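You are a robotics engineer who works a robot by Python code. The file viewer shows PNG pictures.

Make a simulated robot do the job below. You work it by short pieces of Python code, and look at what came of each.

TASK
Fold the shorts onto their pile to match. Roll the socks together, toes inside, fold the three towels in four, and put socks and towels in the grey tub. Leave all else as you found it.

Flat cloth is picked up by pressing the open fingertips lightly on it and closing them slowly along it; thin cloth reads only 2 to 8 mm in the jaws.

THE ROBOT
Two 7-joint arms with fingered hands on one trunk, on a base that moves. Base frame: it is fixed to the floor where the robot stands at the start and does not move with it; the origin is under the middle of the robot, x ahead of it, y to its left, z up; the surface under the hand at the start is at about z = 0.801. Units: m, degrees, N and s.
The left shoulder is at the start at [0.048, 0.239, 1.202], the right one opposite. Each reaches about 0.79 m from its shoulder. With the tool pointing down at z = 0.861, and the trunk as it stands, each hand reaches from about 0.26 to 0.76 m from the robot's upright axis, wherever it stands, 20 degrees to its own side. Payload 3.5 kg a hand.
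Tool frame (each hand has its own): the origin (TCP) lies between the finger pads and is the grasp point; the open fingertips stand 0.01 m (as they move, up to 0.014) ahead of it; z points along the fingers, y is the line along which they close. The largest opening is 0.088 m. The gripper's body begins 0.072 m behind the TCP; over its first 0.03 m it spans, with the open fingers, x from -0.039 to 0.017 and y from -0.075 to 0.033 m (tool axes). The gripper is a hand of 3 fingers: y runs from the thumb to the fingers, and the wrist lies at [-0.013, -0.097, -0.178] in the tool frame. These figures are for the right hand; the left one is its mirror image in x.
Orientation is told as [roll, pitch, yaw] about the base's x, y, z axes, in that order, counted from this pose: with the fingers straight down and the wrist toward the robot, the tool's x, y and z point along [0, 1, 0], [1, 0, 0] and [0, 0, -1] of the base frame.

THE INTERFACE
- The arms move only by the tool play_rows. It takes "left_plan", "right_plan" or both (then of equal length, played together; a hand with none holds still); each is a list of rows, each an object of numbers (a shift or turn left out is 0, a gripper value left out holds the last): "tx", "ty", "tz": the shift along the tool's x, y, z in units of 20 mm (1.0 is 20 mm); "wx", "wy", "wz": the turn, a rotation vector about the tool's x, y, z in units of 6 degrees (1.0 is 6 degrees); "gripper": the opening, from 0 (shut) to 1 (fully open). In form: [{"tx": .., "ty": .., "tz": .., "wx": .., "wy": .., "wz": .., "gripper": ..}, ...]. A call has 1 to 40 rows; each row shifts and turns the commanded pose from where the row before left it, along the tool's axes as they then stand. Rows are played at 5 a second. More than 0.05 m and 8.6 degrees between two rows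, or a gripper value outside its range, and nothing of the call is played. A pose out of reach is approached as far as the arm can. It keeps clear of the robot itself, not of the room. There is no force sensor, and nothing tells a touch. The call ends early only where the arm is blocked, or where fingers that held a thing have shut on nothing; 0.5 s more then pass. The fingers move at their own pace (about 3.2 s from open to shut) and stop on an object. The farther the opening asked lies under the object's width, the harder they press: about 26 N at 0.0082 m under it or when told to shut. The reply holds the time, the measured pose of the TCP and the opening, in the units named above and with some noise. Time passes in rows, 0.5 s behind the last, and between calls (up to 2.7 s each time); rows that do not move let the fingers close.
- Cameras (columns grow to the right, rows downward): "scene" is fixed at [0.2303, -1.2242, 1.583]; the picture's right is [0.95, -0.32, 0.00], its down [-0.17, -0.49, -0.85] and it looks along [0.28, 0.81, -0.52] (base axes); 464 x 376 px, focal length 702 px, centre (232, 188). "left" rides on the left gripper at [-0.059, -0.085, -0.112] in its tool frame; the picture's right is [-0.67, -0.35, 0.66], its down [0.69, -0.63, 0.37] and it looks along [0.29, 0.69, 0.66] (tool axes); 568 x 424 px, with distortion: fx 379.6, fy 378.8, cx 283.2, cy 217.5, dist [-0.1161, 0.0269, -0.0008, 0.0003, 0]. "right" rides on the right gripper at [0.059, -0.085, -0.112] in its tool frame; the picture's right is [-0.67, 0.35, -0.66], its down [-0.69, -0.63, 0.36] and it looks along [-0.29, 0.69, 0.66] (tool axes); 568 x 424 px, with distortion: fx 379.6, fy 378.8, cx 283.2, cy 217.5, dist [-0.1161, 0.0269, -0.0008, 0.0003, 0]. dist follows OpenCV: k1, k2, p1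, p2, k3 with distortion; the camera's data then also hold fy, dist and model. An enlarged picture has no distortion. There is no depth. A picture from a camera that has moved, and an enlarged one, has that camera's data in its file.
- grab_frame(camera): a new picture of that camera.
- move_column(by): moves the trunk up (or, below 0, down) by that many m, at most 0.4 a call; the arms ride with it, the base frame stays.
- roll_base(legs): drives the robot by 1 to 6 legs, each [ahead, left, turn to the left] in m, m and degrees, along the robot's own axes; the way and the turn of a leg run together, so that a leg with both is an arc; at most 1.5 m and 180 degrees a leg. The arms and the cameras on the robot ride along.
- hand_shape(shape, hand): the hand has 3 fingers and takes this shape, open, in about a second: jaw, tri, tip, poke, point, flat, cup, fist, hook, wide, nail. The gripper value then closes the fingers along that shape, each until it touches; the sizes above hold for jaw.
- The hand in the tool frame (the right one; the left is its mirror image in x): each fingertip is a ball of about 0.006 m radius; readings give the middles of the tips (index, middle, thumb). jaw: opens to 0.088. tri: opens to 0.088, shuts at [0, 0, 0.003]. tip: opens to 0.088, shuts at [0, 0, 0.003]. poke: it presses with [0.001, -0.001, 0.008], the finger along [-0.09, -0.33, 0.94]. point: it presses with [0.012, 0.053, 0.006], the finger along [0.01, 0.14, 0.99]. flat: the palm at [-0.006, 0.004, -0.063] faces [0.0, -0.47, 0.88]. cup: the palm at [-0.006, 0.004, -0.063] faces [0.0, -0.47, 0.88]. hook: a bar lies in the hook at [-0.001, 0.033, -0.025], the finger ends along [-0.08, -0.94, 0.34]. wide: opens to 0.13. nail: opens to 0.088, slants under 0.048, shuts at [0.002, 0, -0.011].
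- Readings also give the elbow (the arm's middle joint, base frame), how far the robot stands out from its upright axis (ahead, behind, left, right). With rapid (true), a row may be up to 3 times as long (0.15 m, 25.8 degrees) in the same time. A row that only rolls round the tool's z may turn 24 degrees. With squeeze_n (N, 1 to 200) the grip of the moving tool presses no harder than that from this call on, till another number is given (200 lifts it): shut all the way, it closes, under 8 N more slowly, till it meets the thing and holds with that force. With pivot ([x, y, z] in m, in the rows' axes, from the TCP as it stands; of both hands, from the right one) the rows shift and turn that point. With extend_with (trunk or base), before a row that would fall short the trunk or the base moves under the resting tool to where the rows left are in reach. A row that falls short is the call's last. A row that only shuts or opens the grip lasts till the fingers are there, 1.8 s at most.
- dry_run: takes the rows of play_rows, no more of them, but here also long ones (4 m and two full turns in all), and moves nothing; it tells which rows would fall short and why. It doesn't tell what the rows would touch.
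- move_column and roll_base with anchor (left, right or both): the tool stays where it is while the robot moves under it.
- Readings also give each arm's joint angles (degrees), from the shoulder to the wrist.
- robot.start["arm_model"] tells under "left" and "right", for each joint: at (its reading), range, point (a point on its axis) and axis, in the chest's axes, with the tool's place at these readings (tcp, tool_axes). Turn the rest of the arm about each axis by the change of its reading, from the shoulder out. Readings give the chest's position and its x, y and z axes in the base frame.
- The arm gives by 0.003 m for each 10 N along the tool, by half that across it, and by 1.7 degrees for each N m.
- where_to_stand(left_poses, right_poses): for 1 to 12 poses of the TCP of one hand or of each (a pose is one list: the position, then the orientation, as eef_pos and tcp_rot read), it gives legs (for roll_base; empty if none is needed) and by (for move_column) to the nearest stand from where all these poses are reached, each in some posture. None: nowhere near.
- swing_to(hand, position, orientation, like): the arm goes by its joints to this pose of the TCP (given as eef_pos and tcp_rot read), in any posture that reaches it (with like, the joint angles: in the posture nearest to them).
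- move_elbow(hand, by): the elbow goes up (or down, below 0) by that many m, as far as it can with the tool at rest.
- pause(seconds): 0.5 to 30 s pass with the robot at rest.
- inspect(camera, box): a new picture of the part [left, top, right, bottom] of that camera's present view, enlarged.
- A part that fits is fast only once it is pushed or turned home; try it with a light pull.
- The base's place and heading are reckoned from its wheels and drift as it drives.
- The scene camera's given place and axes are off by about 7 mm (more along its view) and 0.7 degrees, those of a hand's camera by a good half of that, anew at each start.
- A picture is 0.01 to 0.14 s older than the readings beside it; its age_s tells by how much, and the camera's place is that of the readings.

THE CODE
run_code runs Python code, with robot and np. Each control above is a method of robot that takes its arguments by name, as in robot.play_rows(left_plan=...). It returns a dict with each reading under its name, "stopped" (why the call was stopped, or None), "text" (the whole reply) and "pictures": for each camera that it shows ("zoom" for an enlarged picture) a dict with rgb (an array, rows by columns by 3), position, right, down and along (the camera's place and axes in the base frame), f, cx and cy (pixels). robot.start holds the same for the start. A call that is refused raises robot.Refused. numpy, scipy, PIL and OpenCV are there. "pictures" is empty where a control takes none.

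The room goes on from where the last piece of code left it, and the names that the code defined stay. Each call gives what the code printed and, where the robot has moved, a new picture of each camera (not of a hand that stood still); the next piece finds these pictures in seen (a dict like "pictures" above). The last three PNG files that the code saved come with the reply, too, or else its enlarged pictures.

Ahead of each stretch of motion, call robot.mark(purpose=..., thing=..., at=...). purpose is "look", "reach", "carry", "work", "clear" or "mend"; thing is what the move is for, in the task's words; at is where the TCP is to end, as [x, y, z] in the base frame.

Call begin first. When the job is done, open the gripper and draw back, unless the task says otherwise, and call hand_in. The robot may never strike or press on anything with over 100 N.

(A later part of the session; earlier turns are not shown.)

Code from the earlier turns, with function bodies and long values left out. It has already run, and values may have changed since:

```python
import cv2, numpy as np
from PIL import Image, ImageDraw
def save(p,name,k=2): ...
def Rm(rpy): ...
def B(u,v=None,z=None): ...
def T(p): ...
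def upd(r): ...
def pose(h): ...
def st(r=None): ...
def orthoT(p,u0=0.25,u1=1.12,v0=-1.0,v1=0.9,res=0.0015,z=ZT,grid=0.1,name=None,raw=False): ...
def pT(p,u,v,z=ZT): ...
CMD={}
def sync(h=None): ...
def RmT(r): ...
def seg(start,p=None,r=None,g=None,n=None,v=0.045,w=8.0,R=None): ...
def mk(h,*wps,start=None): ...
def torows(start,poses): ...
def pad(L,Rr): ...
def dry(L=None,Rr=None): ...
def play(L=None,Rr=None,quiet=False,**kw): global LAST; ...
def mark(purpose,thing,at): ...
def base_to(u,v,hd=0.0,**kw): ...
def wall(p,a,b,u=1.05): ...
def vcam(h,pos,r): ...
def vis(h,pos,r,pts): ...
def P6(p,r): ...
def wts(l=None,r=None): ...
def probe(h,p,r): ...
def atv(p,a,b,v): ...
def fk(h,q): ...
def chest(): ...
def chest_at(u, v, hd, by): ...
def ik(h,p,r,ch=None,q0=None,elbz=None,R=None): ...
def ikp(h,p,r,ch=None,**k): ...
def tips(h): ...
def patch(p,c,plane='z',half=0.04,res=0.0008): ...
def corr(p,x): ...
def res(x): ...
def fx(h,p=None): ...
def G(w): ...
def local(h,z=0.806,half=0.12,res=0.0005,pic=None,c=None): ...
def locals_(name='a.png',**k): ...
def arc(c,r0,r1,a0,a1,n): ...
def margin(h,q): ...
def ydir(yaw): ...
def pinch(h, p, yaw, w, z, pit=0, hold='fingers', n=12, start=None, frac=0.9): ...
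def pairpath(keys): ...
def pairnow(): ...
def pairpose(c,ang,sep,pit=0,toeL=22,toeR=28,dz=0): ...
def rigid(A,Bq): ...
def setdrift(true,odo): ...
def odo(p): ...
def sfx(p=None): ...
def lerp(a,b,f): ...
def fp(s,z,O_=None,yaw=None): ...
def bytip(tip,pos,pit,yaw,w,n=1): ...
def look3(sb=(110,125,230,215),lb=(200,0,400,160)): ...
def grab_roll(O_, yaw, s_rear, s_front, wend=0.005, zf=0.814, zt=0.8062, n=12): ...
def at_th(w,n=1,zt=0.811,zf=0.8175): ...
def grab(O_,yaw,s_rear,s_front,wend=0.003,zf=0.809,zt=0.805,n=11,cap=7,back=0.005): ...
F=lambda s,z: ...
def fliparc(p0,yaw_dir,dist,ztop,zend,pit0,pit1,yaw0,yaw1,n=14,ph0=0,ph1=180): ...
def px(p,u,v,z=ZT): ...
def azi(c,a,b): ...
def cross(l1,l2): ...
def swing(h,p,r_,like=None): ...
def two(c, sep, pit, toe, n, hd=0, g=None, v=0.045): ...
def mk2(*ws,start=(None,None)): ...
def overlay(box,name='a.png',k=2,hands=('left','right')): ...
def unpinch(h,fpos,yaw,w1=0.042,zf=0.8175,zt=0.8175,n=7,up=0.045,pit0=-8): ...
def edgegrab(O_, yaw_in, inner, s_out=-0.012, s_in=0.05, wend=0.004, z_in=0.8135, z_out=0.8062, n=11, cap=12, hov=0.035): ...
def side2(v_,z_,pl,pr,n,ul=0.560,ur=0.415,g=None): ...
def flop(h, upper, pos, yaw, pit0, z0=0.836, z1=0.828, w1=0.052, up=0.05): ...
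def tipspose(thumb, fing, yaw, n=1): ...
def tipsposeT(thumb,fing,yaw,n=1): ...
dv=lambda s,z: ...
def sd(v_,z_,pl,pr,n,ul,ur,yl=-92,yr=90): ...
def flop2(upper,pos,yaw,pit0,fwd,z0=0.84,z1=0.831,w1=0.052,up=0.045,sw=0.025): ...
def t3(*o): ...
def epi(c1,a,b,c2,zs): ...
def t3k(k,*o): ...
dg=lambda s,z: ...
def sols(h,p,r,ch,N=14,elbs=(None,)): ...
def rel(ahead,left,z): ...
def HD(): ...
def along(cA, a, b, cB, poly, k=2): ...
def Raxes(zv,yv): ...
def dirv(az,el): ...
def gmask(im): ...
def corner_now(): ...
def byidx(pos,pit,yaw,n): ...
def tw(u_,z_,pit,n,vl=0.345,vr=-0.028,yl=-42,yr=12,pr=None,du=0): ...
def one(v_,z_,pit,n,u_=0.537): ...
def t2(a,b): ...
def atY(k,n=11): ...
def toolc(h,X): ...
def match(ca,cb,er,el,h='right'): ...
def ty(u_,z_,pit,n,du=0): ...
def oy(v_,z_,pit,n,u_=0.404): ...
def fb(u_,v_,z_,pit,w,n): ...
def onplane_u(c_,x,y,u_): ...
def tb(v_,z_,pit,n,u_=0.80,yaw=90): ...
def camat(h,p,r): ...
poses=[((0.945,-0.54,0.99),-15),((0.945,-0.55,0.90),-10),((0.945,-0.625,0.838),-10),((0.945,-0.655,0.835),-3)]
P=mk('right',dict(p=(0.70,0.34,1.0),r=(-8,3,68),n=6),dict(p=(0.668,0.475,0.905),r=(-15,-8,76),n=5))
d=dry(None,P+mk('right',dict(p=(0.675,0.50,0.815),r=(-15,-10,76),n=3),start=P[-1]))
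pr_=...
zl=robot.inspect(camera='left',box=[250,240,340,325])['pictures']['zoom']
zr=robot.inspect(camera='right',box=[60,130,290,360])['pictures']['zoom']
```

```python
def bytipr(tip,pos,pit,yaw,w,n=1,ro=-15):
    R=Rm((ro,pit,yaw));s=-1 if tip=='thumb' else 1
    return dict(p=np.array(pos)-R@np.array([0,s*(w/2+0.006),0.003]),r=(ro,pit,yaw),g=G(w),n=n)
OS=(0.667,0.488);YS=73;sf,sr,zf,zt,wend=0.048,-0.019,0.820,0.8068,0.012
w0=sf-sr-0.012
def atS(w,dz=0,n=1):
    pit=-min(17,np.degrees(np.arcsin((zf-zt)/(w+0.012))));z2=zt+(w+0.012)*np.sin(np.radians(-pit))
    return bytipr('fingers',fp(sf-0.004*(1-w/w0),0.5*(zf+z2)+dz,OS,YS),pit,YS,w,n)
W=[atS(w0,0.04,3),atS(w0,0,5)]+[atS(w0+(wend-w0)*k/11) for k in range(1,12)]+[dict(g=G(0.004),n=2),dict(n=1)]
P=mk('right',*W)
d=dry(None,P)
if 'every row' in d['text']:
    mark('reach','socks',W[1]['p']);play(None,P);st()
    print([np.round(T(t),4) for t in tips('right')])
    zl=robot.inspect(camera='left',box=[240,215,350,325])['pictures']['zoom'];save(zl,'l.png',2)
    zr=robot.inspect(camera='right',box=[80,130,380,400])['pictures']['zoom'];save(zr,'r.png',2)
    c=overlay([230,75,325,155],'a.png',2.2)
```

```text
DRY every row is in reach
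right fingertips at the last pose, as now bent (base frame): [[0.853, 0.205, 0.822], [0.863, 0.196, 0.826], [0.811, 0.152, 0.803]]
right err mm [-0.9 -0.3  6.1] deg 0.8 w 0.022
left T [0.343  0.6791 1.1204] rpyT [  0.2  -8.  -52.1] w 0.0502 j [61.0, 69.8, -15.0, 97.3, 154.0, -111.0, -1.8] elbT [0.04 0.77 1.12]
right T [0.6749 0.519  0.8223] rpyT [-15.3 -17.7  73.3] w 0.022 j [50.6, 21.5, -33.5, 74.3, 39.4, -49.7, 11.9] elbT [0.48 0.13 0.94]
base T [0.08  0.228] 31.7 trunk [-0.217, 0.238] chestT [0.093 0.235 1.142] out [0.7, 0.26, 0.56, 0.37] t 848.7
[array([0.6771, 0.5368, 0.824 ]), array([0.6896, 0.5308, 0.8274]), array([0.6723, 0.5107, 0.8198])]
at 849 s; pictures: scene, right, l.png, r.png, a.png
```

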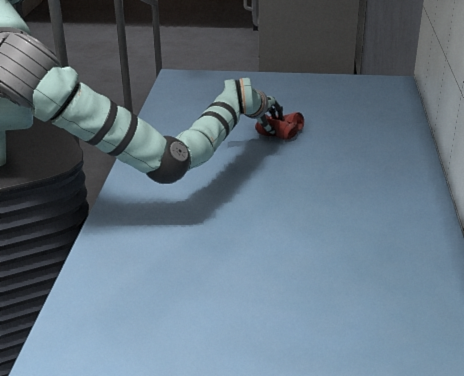

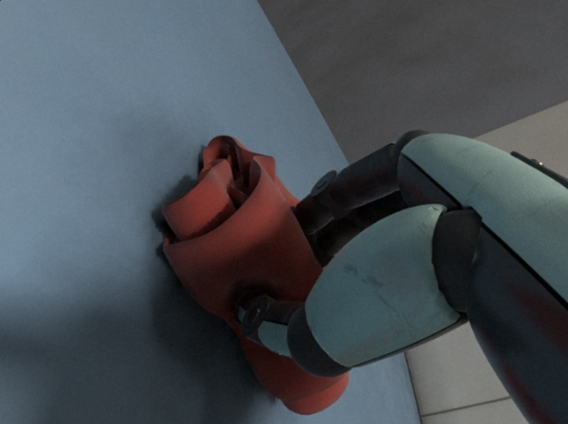

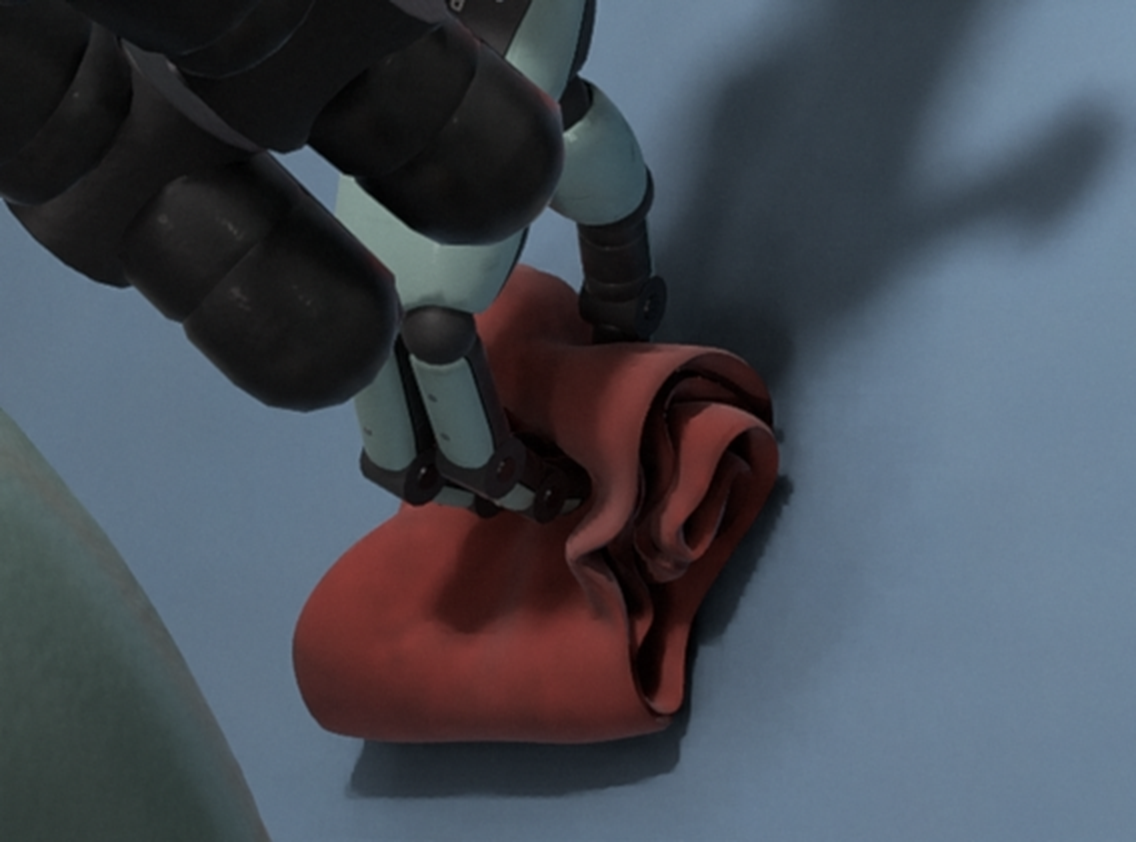

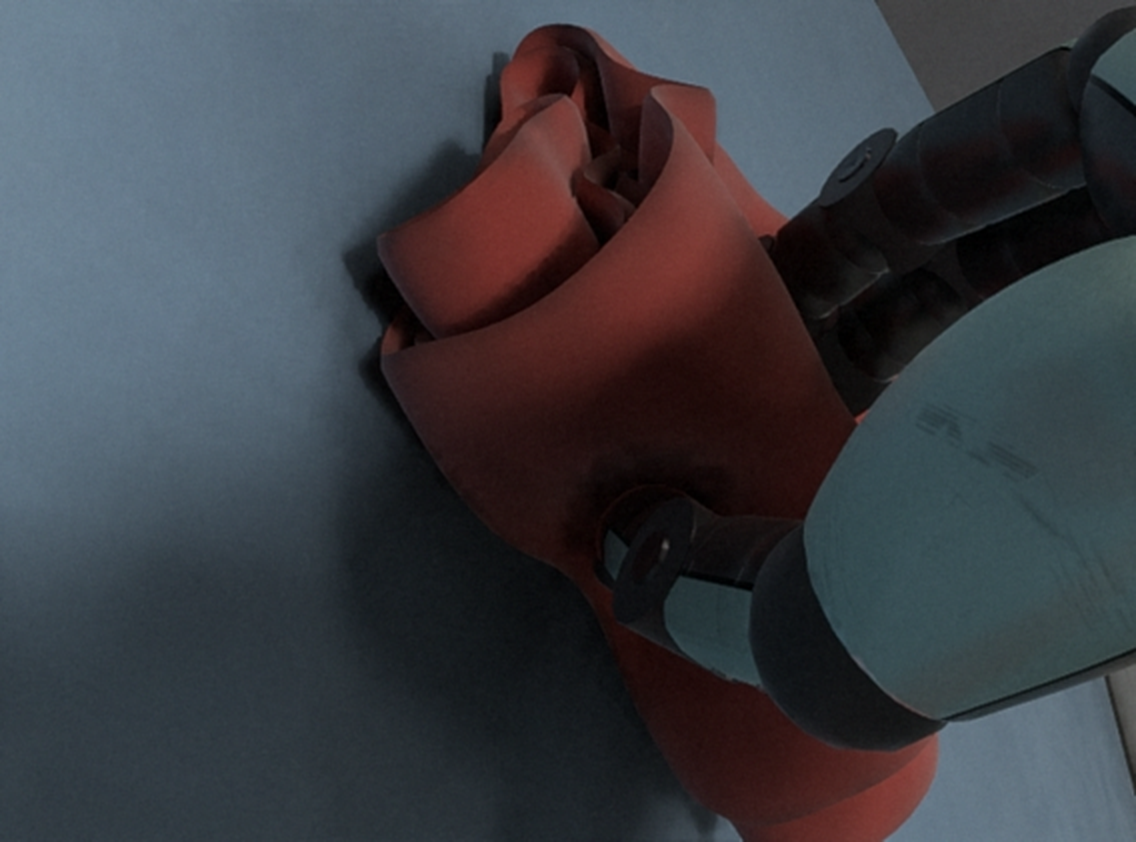

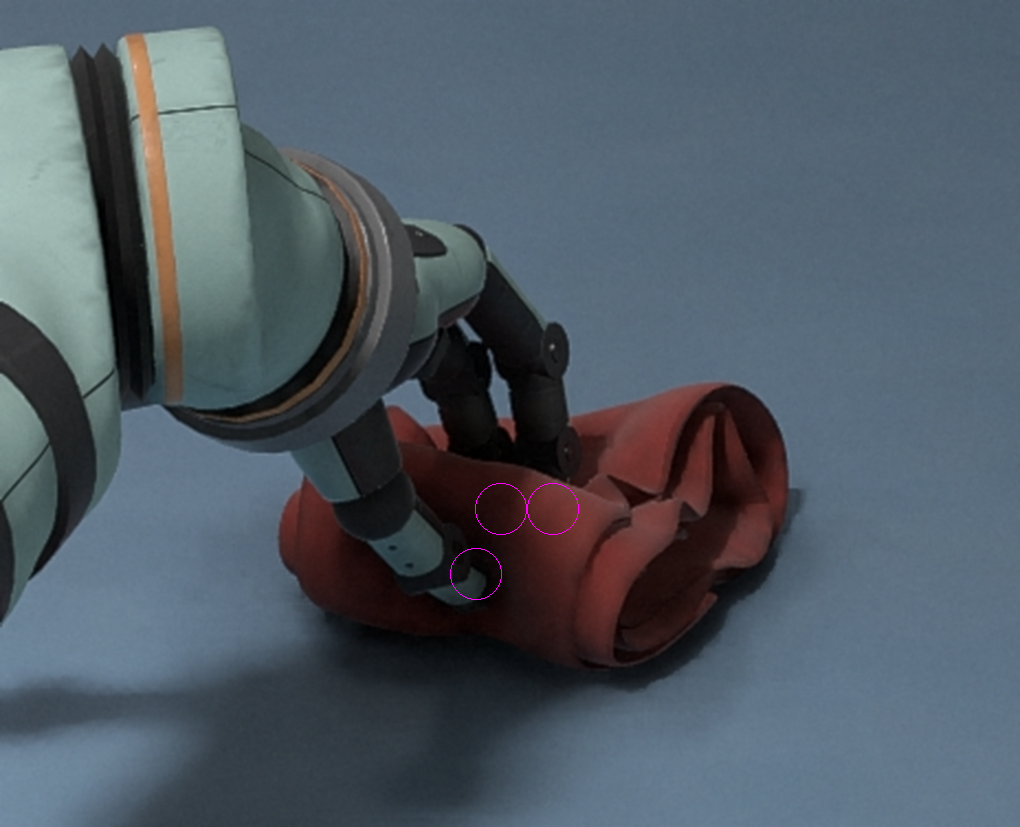

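```python
pe=T(CMD['right'][0])
tgt=pe+ydir(YS)*0.008+[0,0,0.045]
mark('carry','socks',tgt)
play(None,mk('right',dict(p=tgt,r=(-15,-20,YS),n=6)));st()
zl=robot.inspect(camera='left',box=[240,205,350,325])['pictures']['zoom'];save(zl,'l.png',2)
zr=robot.inspect(camera='right',box=[60,130,380,424])['pictures']['zoom'];save(zr,'r.png',2)
c=overlay([230,70,325,150],'a.png',2.2)
```

```text
right err mm [-0.8 -1.1  0. ] deg 0.3 w 0.0146
left T [0.3438 0.6794 1.1203] rpyT [  0.1  -7.9 -52.1] w 0.0502 j [61.0, 69.9, -14.9, 97.4, 154.0, -110.9, -1.7] elbT [0.04 0.77 1.12]
right T [0.6774 0.5259 0.8612] rpyT [-14.9 -20.   73.2] w 0.0146 j [52.2, 22.4, -31.7, 78.0, 41.5, -53.2, 13.7] elbT [0.49 0.13 0.95]
base T [0.08  0.228] 31.7 trunk [-0.217, 0.238] chestT [0.094 0.236 1.142] out [0.7, 0.26, 0.56, 0.38] t 850.4
at 852 s; pictures: scene, right, l.png, r.png, a.png
```

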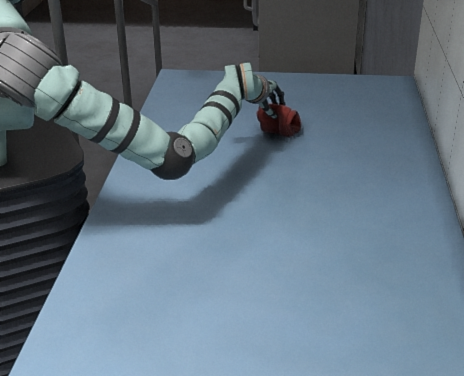

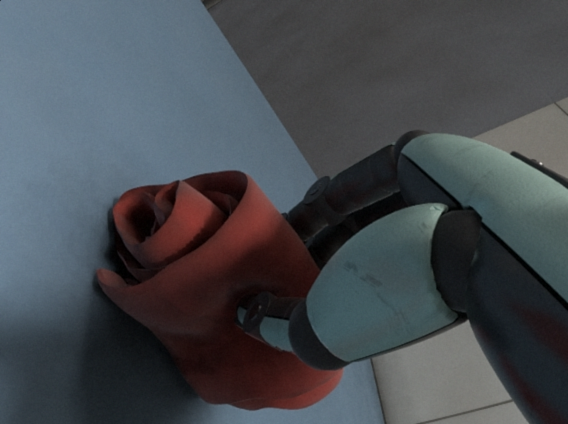

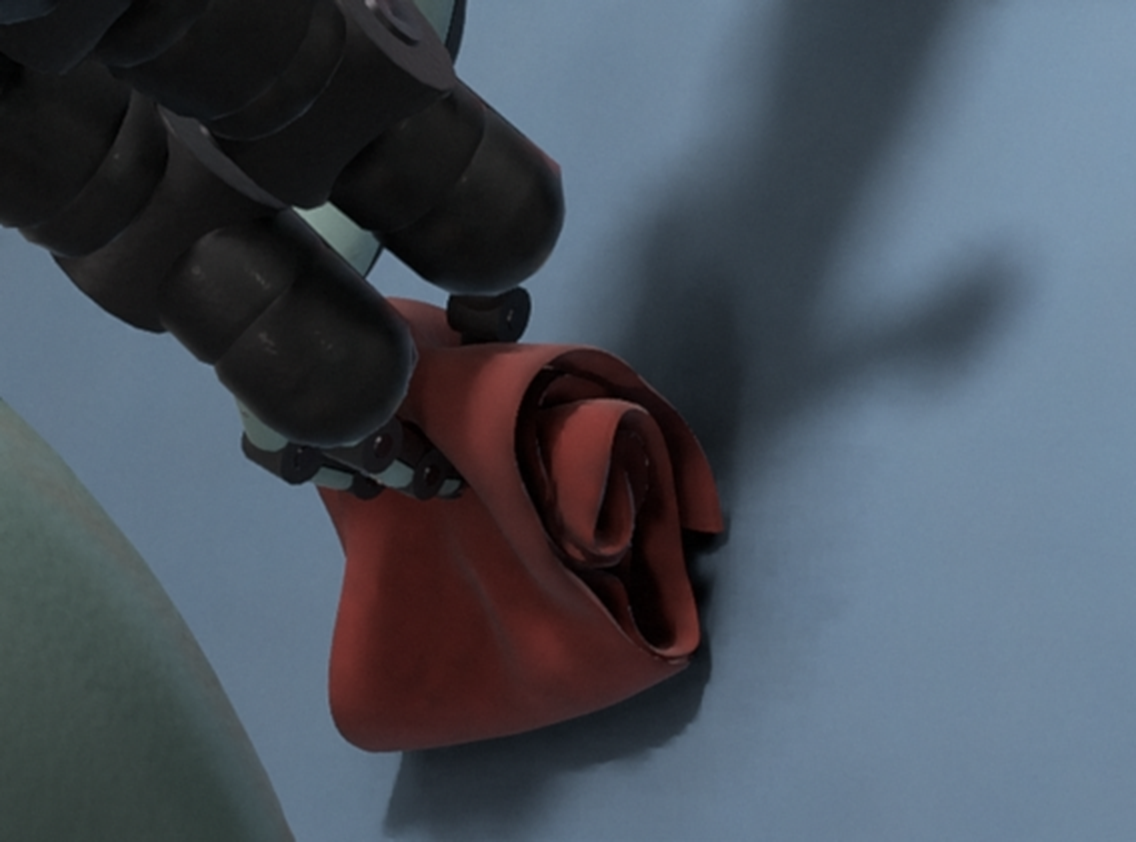

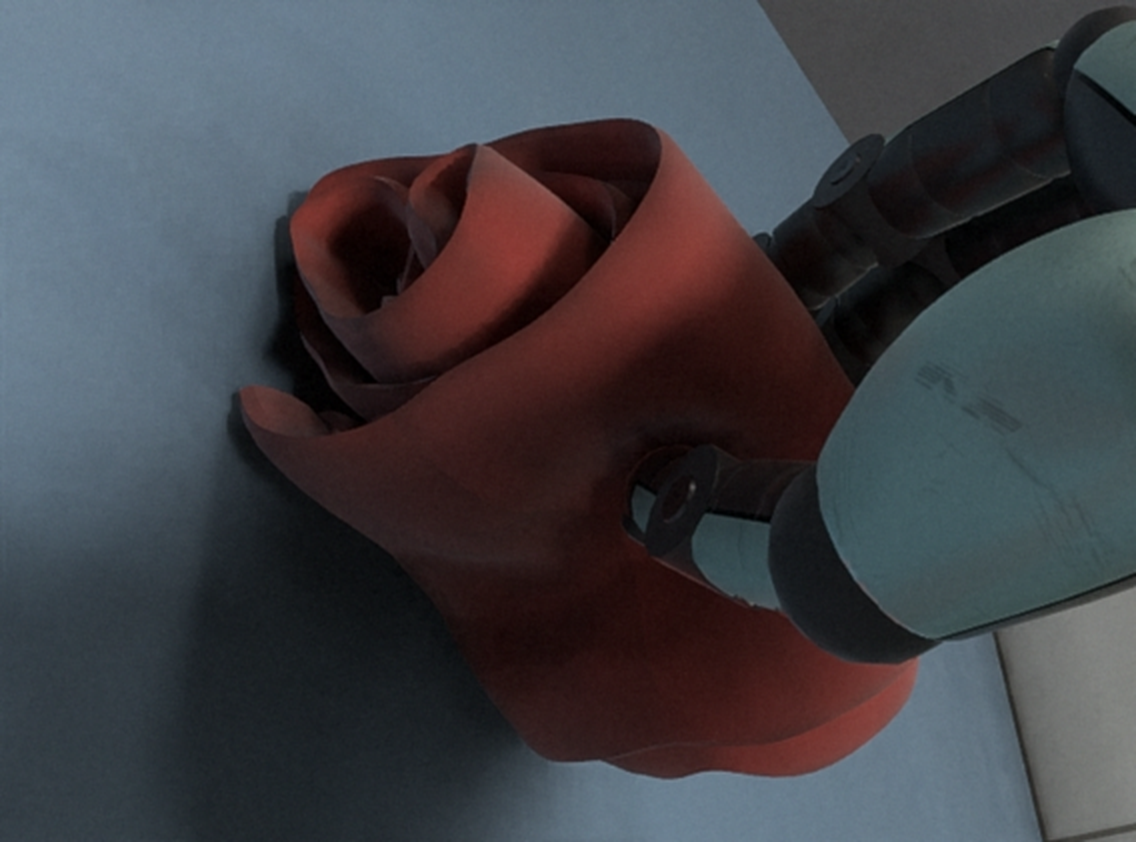

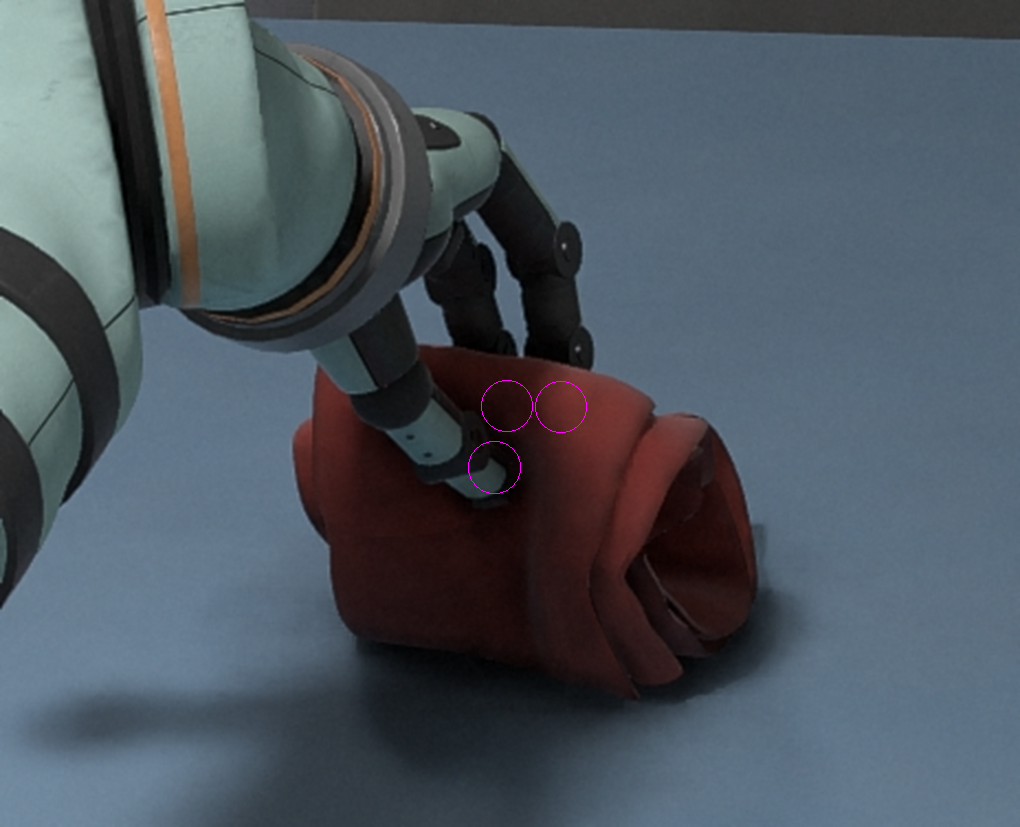

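```python
mark('carry','socks',(0.69,0.48,0.99))
play(None,mk('right',dict(p=(0.682,0.53,0.92),r=(-15,-20,YS),n=6),dict(p=(0.69,0.47,1.0),r=(-15,-18,76),n=6)));st()
pl_=robot.grab_frame(camera='left')['pictures']['left'];save(pl_,'l.png',2)
zr=robot.inspect(camera='right',box=[60,130,380,424])['pictures']['zoom'];save(zr,'r.png',2)
c=overlay([230,25,335,120],'a.png',2.2)
```

```text
right err mm [-0.4 -0.6  0.9] deg 0.2 w 0.0116
left T [0.3439 0.6792 1.1202] rpyT [  0.1  -7.9 -52.1] w 0.0502 j [61.0, 69.9, -14.9, 97.4, 154.0, -110.9, -1.8] elbT [0.04 0.77 1.12]
right T [0.6896 0.4694 1.0009] rpyT [-15.2 -18.   76.1] w 0.0116 j [59.3, 35.1, -24.3, 92.9, 65.2, -76.3, 18.1] elbT [0.54 0.09 1.01]
base T [0.08  0.228] 31.7 trunk [-0.217, 0.238] chestT [0.094 0.235 1.142] out [0.68, 0.26, 0.56, 0.43] t 854.4
at 855 s; pictures: scene, right, l.png, r.png, a.png
```

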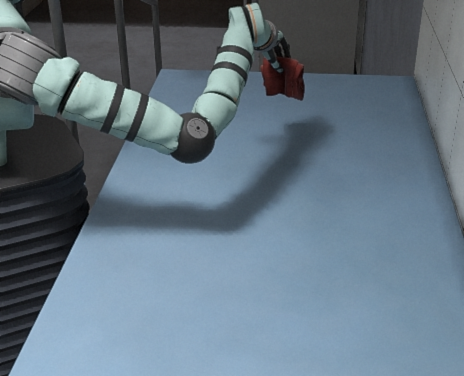

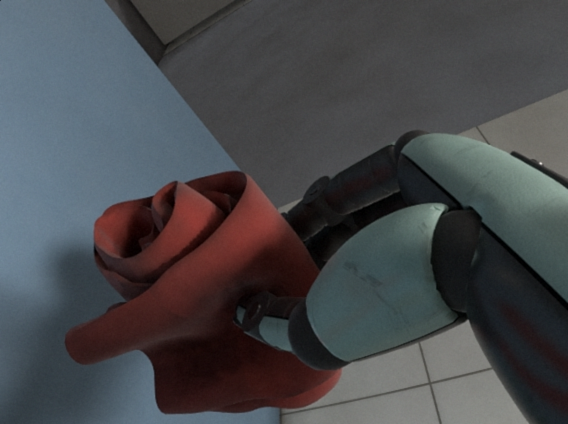

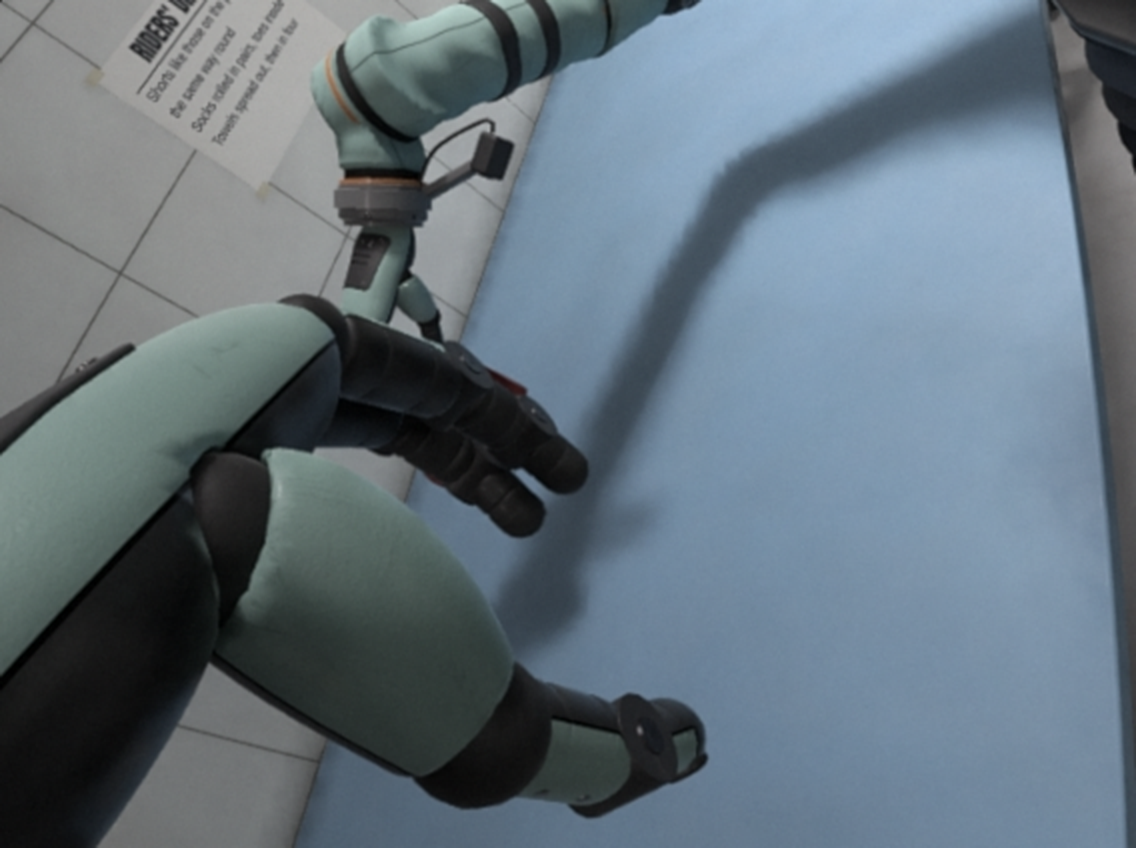

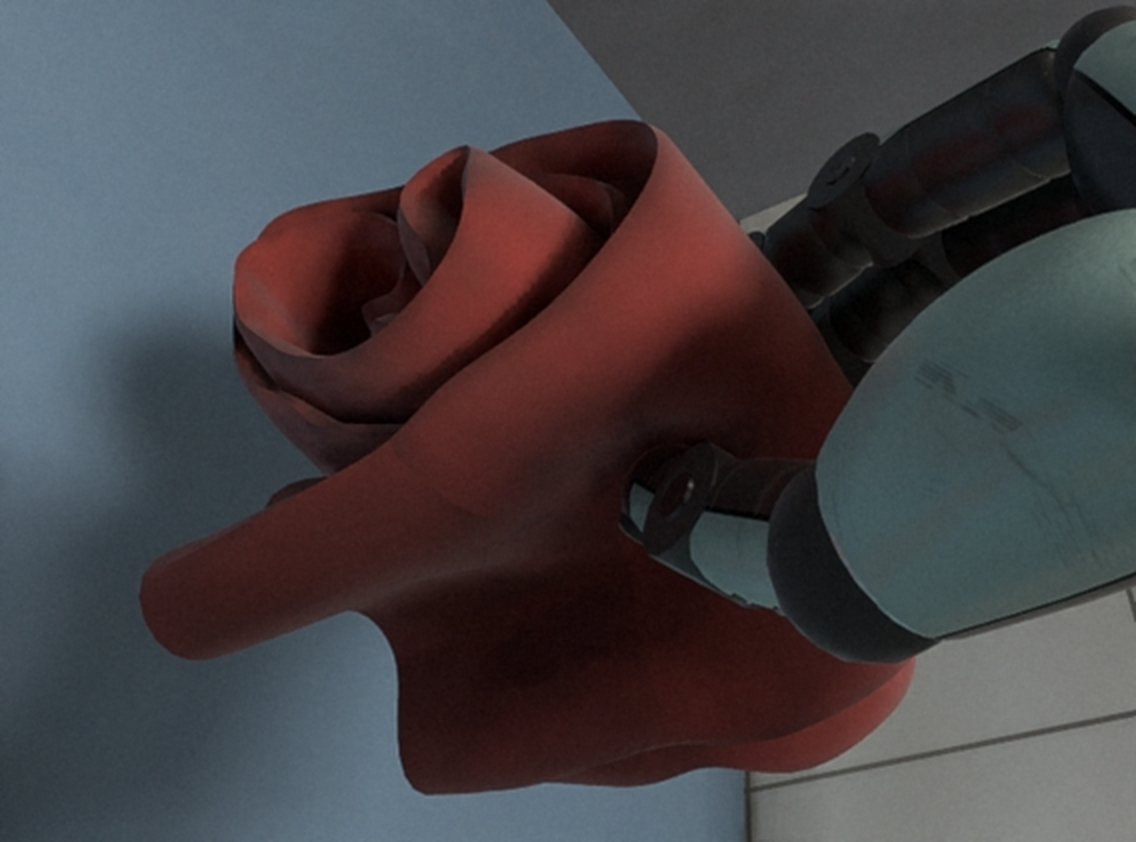

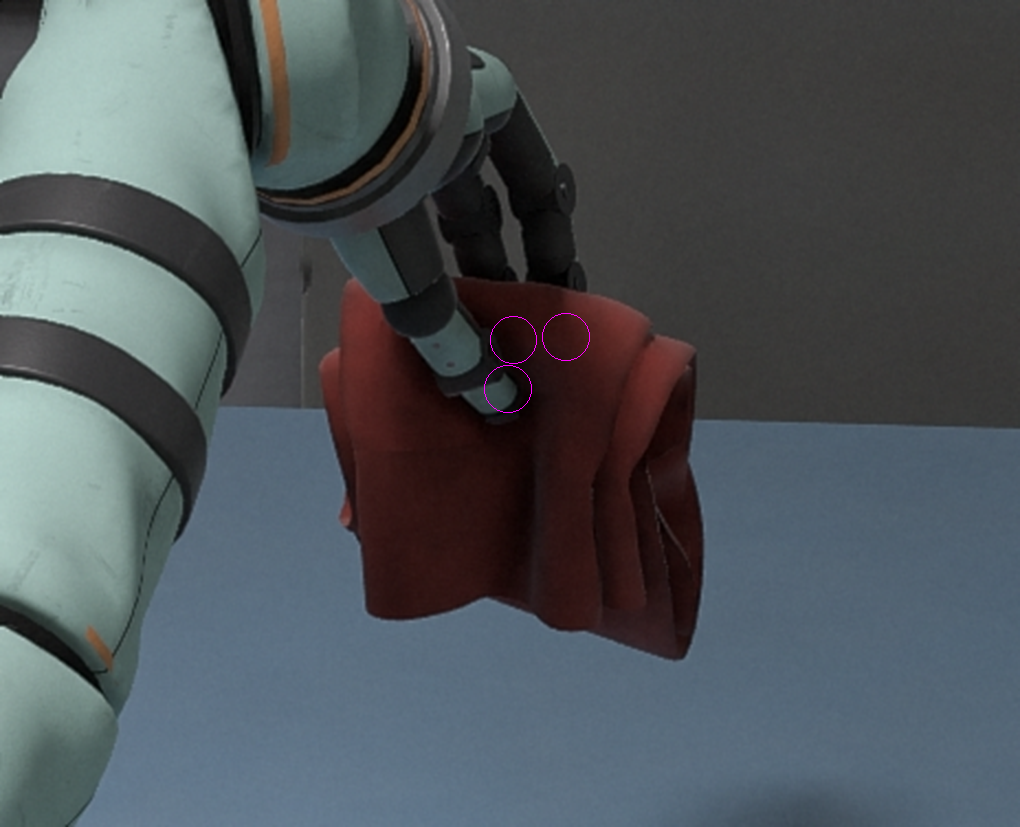

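```python
mark('carry','socks',(0.945,-0.52,0.99))
r=base_to(0.10,-0.535,34)
r=upd(robot.move_column(by=-0.05,anchor='right'));sync();st()
zl=robot.inspect(camera='left',box=[160,0,380,260])['pictures']['zoom'];save(zl,'l.png',2)
czl=fx('left',zl)
pr_=robot.grab_frame(camera='right')['pictures']['right'];save(pr_,'r.png',2)
```

```text
left T [ 0.3446 -0.0665  1.0707] rpyT [  0.2  -7.9 -49.5] w 0.0502 j [64.7, 80.0, -19.4, 102.1, 157.4, -101.7, -7.5] elbT [0.02 0.02 1.09]
right T [ 0.6995 -0.2607  1.0014] rpyT [-15.2 -18.   78.6] w 0.0116 j [67.1, 39.1, -21.8, 98.7, 72.0, -86.4, 26.0] elbT [ 0.59 -0.63  0.98]
base T [ 0.098 -0.528] 34.3 trunk [-0.167, 0.288] chestT [ 0.133 -0.509  1.087] out [0.68, 0.26, 0.57, 0.44] t 860.4
at 861 s; pictures: scene, right, left, l.png, r.png
```

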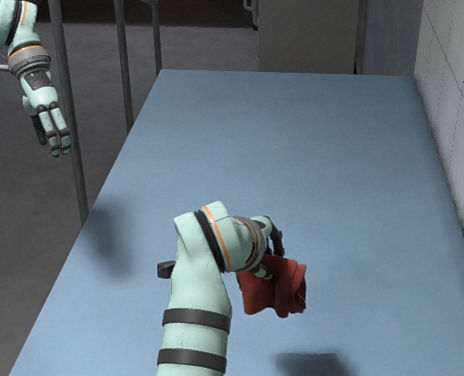

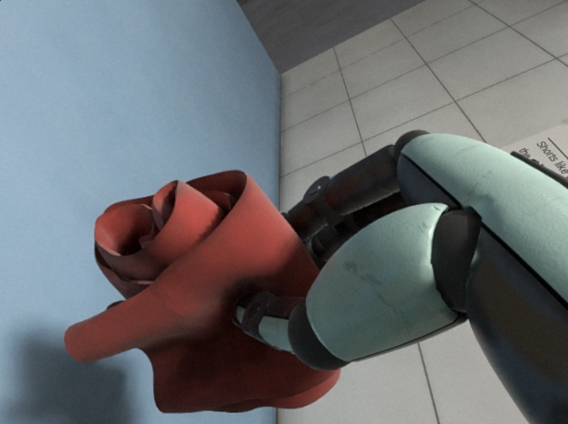

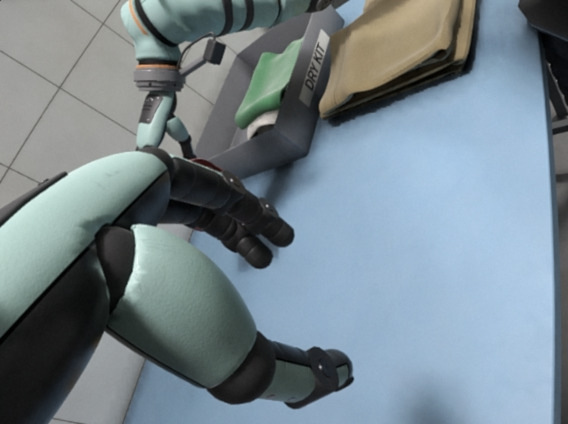

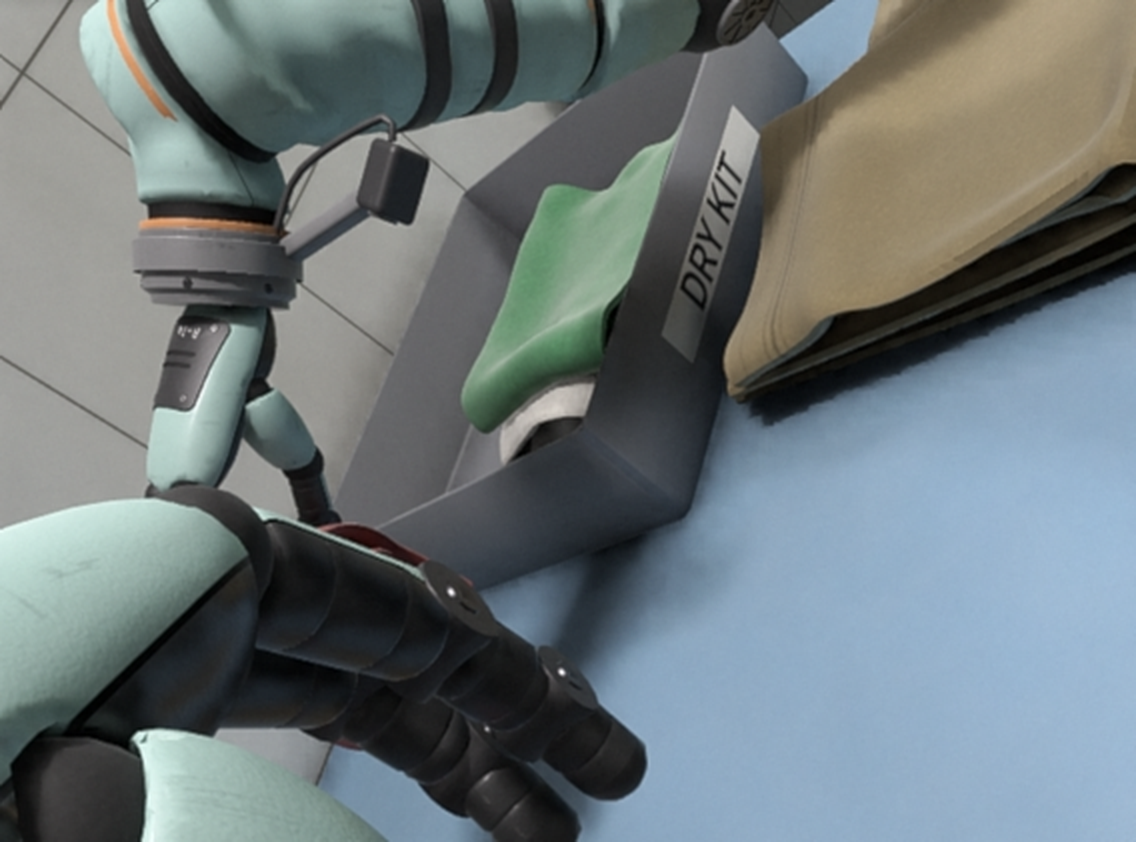

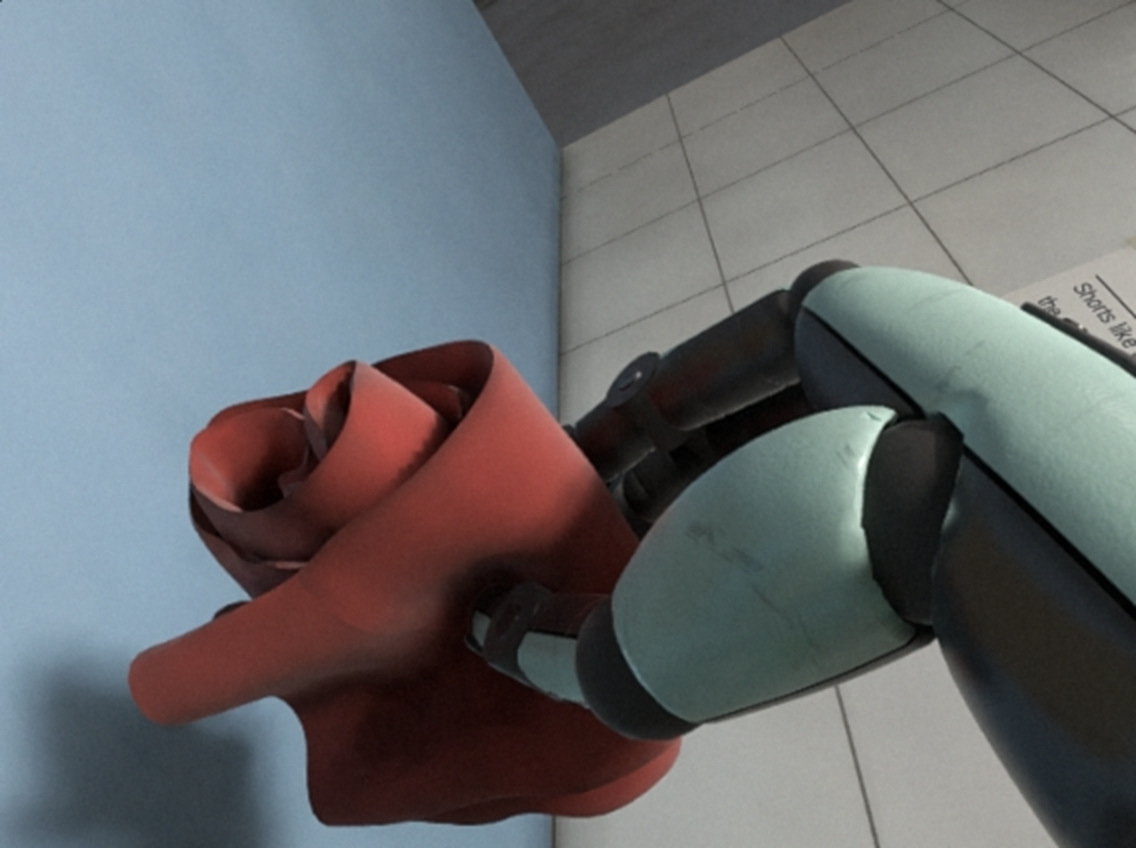

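```python
print('near-left rim',pT(czl,583/2,425/2,0.8905),'far-right',pT(czl,467/2,193/2,0.8905),'near-left foot',pT(czl,688/2,516/2,0.802))
def sk(v_,z_,pit,n,u_=0.953,ro=-15,yaw=85): return dict(p=(u_,v_,z_),r=(ro,pit,yaw),n=n)
W1=[sk(-0.39,1.02,-18,5,0.84,yaw=82),sk(-0.49,1.005,-16,4),sk(-0.495,0.925,-14,5)]
W2=[sk(-0.505,0.893,-12,3),sk(-0.54,0.872,-8,3),sk(-0.575,0.845,-3,4),sk(-0.588,0.830,0,3)]
for w in W1+W2:
    R=Rm(w['r']);print(w['p'],'cam',np.round(np.array(w['p'])+R@[0.059,-0.085,-0.112],3),'wrist',np.round(np.array(w['p'])+R@[-0.013,-0.097,-0.178],3),'body',np.round(np.array(w['p'])+R@[0.017,-0.075,-0.072],3))
P=mk('right',*W1);d=dry(None,P+mk('right',*W2,start=P[-1]))
```

```text
near-left rim [ 0.6961 -0.4252  0.8905] far-right [ 1.0008 -0.8077  0.8905] near-left foot [ 0.6966 -0.422   0.802 ]
(0.84, -0.39, 1.02) cam [ 0.74  -0.487  1.082] wrist [ 0.786 -0.53   1.157] body [ 0.793 -0.476  1.059]
(0.953, -0.49, 1.005) cam [ 0.858 -0.589  1.071] wrist [ 0.907 -0.628  1.147] body [ 0.91  -0.577  1.047]
(0.953, -0.495, 0.925) cam [ 0.858 -0.592  0.995] wrist [ 0.908 -0.628  1.072] body [ 0.91 -0.58  0.97]
(0.953, -0.505, 0.893) cam [ 0.858 -0.6    0.966] wrist [ 0.908 -0.633  1.044] body [ 0.911 -0.589  0.941]
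(0.953, -0.54, 0.872) cam [ 0.859 -0.629  0.952] wrist [ 0.909 -0.657  1.032] body [ 0.911 -0.62   0.926]
(0.953, -0.575, 0.845) cam [ 0.86  -0.657  0.933] wrist [ 0.91  -0.678  1.015] body [ 0.911 -0.65   0.906]
(0.953, -0.588, 0.83) cam [ 0.86  -0.665  0.923] wrist [ 0.911 -0.682  1.005] body [ 0.912 -0.66   0.895]
DRY right hand would fall short: row 9, 22, 26 (row 9: the arm is stretched; short by 0.008 m and 0.0 degrees; the last pose is in reach with the trunk moved by -0.15 m; with extend_with the robot looks for a place from which the rows are in reach)
right fingertips at the last pose, as now bent (base frame): [[0.61, -0.928, 0.823], [0.622, -0.935, 0.827], [0.603, -0.949, 0.827]]
at 861 s; pictures: scene
```

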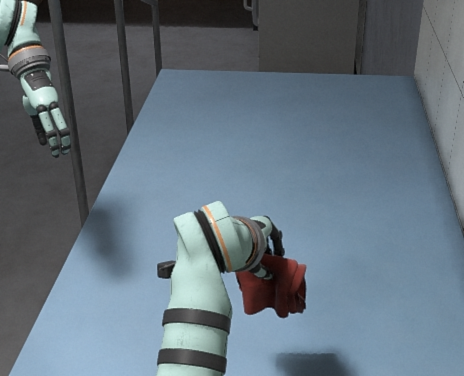

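```python
def sk(v_,z_,pit,n,u_=0.945,ro=-16,yaw=83): return dict(p=(u_,v_,z_),r=(ro,pit,yaw),n=n)
W1=[sk(-0.39,1.015,-18,5,0.84,yaw=81),sk(-0.485,0.995,-16,4,0.94),sk(-0.495,0.92,-14,5)]
W2=[sk(-0.505,0.893,-12,3),sk(-0.54,0.872,-8,3),sk(-0.575,0.845,-3,4),sk(-0.586,0.833,0,3)]
P=mk('right',*W1);d=dry(None,P+mk('right',*W2,start=P[-1]))
if 'every row' in d['text']:
    mark('carry','socks',(0.945,-0.495,0.92));play(None,P);st()
    zl=robot.inspect(camera='left',box=[150,0,340,190])['pictures']['zoom'];save(zl,'l.png',2)
    pr_=robot.grab_frame(camera='right')['pictures']['right'];save(pr_,'r.png',2)
```

```text
DRY every row is in reach
right fingertips at the last pose, as now bent (base frame): [[0.604, -0.922, 0.826], [0.617, -0.93, 0.831], [0.597, -0.944, 0.83]]
right err mm [ 0.8  0.2 -1.2] deg 0.1 w 0.0116
left T [ 0.3453 -0.0665  1.07  ] rpyT [  0.1  -7.9 -49.4] w 0.0502 j [64.5, 79.9, -19.4, 102.1, 157.3, -101.6, -7.6] elbT [0.02 0.02 1.09]
right T [ 0.9458 -0.4948  0.9188] rpyT [-16.  -13.9  83. ] w 0.0116 j [71.3, 50.1, -1.6, 32.6, 100.4, -82.8, -52.5] elbT [ 0.61 -0.68  1.03]
base T [ 0.098 -0.528] 34.3 trunk [-0.167, 0.288] chestT [ 0.133 -0.509  1.088] out [0.75, 0.26, 0.57, 0.58] t 864.7
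at 865 s; pictures: scene, right, l.png, r.png
```

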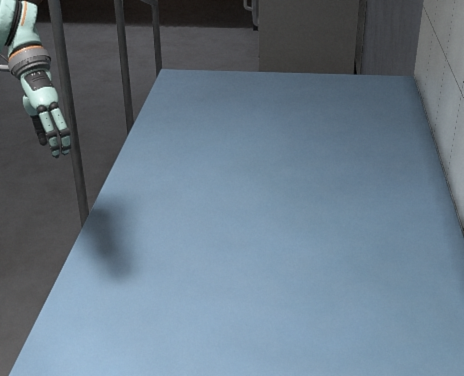

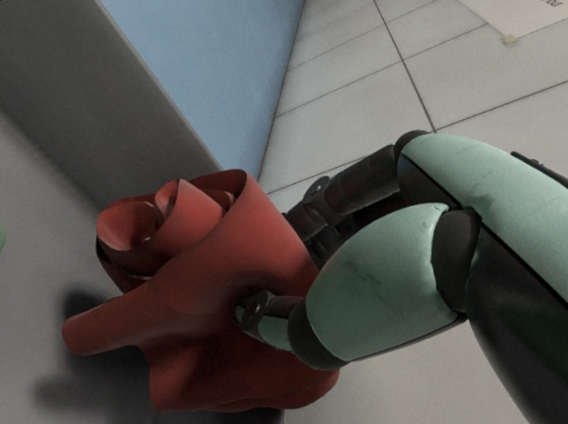

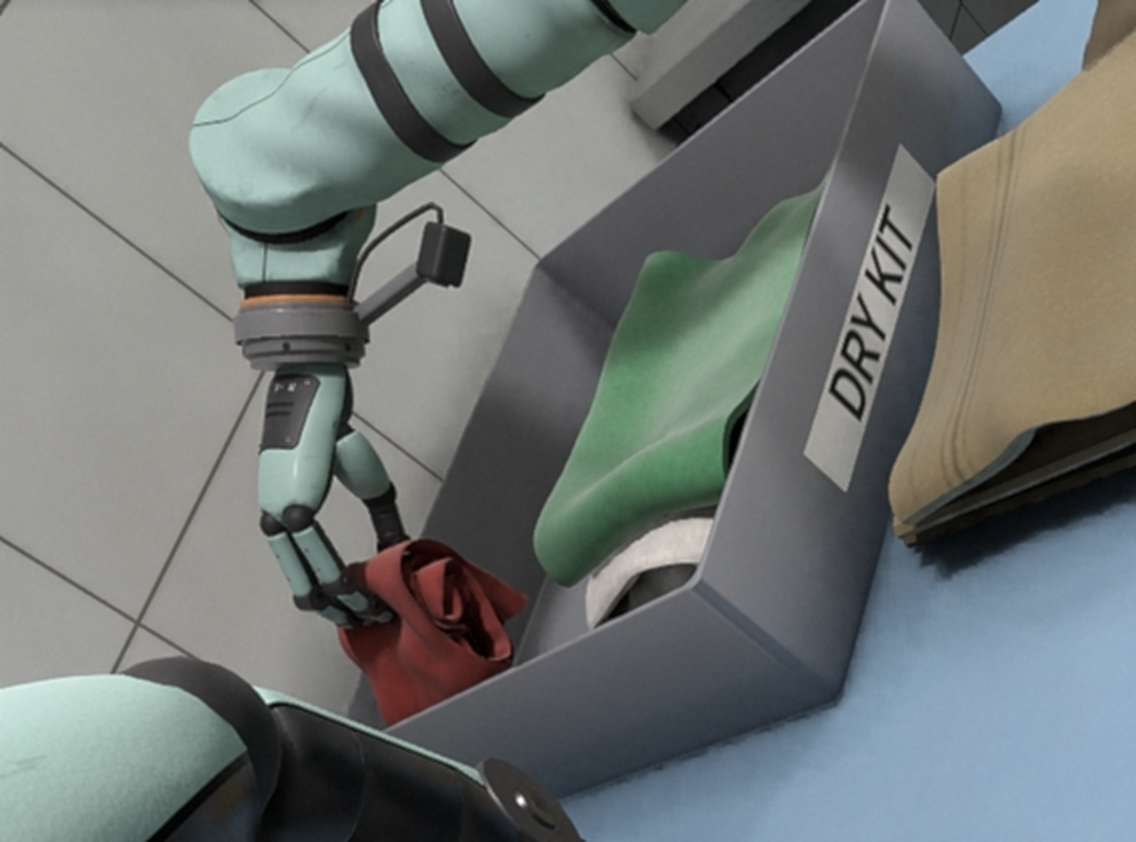

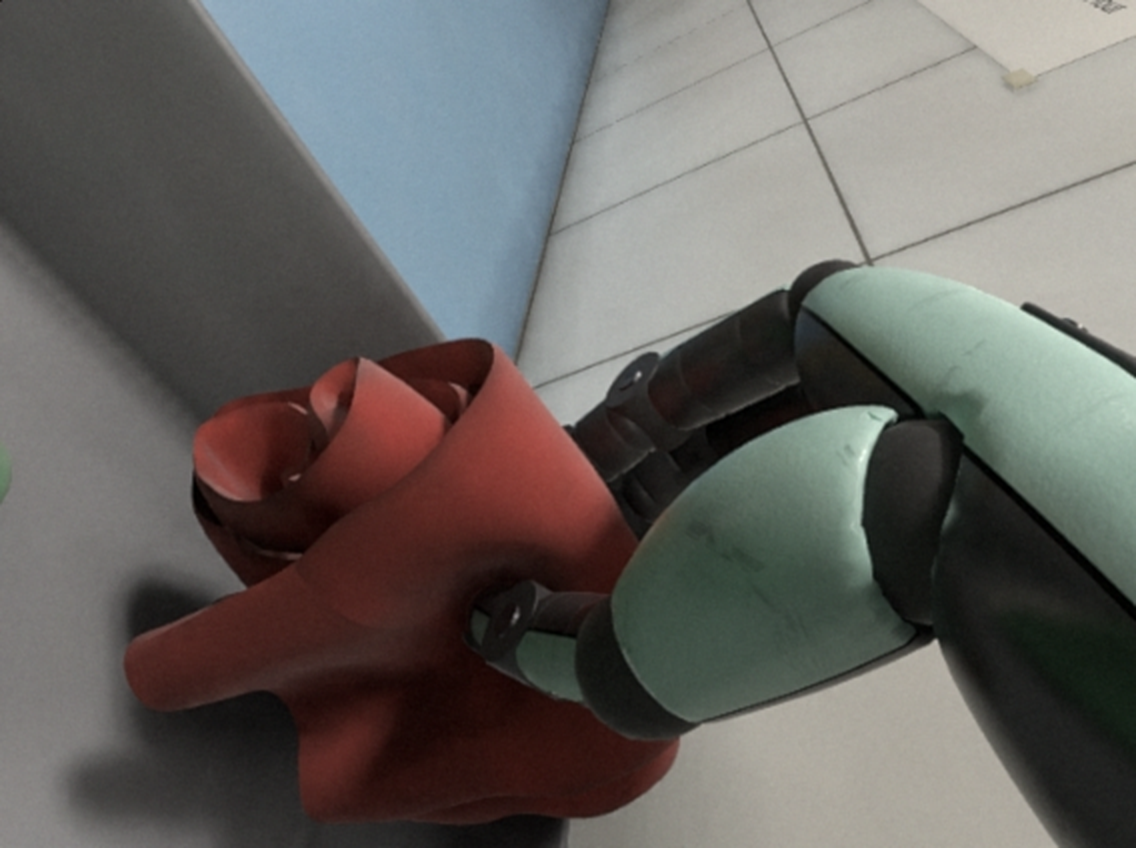

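```python
czl=fx('left',zl);cr_=fx('right',pr_)
print('cuff corner');t3k(2,(cr_,128,655),(czl,527,600))
print('body near end');t3k(2,(cr_,198,432),(czl,508,660));t3k(2,(cr_,357,358),(czl,455,622))
print('green corner');t3k(2,(cr_,8,475),(czl,540,555))
print('far wall foot',pT(cr_,566/2,835/2,0.807),'left wall foot',pT(cr_,100/2,320/2,0.807),'far-right rim',pT(czl,537/2,265/2,0.8905))
```

```text
cuff corner
[ 0.9132 -0.5216  0.8572] [[1.2, -0.2], [0.3, -0.1]]
body near end
[ 0.9011 -0.4747  0.8604] [[2.2, -0.2], [0.8, -0.2]]
[ 0.9007 -0.4719  0.8994] [[-8.1, 0.5], [-3.1, -0.1]]
green corner
[ 0.8735 -0.5205  0.8778] [[0.1, -0.0], [-0.0, -0.0]]
far wall foot [ 1.1587 -0.4597  0.807 ] left wall foot [ 0.8795 -0.4253  0.807 ] far-right rim [ 1.006  -0.808   0.8905]
at 865 s; pictures: none, as the robot has not moved
```

```python
W2=[sk(-0.502,0.877,-13,4),sk(-0.535,0.866,-12,3),sk(-0.57,0.856,-10,3),sk(-0.592,0.842,-8,3),sk(-0.598,0.831,-7,2)]
for w in W2[-1:]:
    R=Rm(w['r']);print(w['p'],'cam',np.round(np.array(w['p'])+R@[0.059,-0.085,-0.112],3))
W2[-2]['r']=(-16,-4,83);W2[-1]['r']=(-16,0,83)
P=mk('right',*W2);d=dry(None,P)
if 'every row' in d['text']:
    mark('carry','socks',(0.945,-0.598,0.831));play(None,P);st()
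    zl=robot.inspect(camera='left',box=[180,0,340,160])['pictures']['zoom'];save(zl,'l.png',2)
    pr_=robot.grab_frame(camera='right')['pictures']['right'];save(pr_,'r.png',2)
```

```text
(0.945, -0.598, 0.831) cam [ 0.846 -0.682  0.911]
DRY every row is in reach
right fingertips at the last pose, as now bent (base frame): [[0.599, -0.933, 0.825], [0.611, -0.942, 0.829], [0.591, -0.954, 0.828]]
right err mm [0.2 1.  3.5] deg 0.2 w 0.011
left T [ 0.3442 -0.0661  1.07  ] rpyT [  0.2  -8.  -49.4] w 0.0502 j [64.5, 79.8, -19.5, 102.1, 157.2, -101.7, -7.6] elbT [0.02 0.02 1.09]
right T [ 0.9452 -0.597   0.8345] rpyT [-16.   -0.2  82.9] w 0.011 j [69.4, 52.8, -2.8, 19.4, 95.6, -84.0, -66.1] elbT [ 0.61 -0.69  1.03]
base T [ 0.098 -0.528] 34.4 trunk [-0.167, 0.288] chestT [ 0.131 -0.509  1.088] out [0.7, 0.26, 0.57, 0.64] t 868.2
at 868 s; pictures: scene, right, l.png, r.png
```

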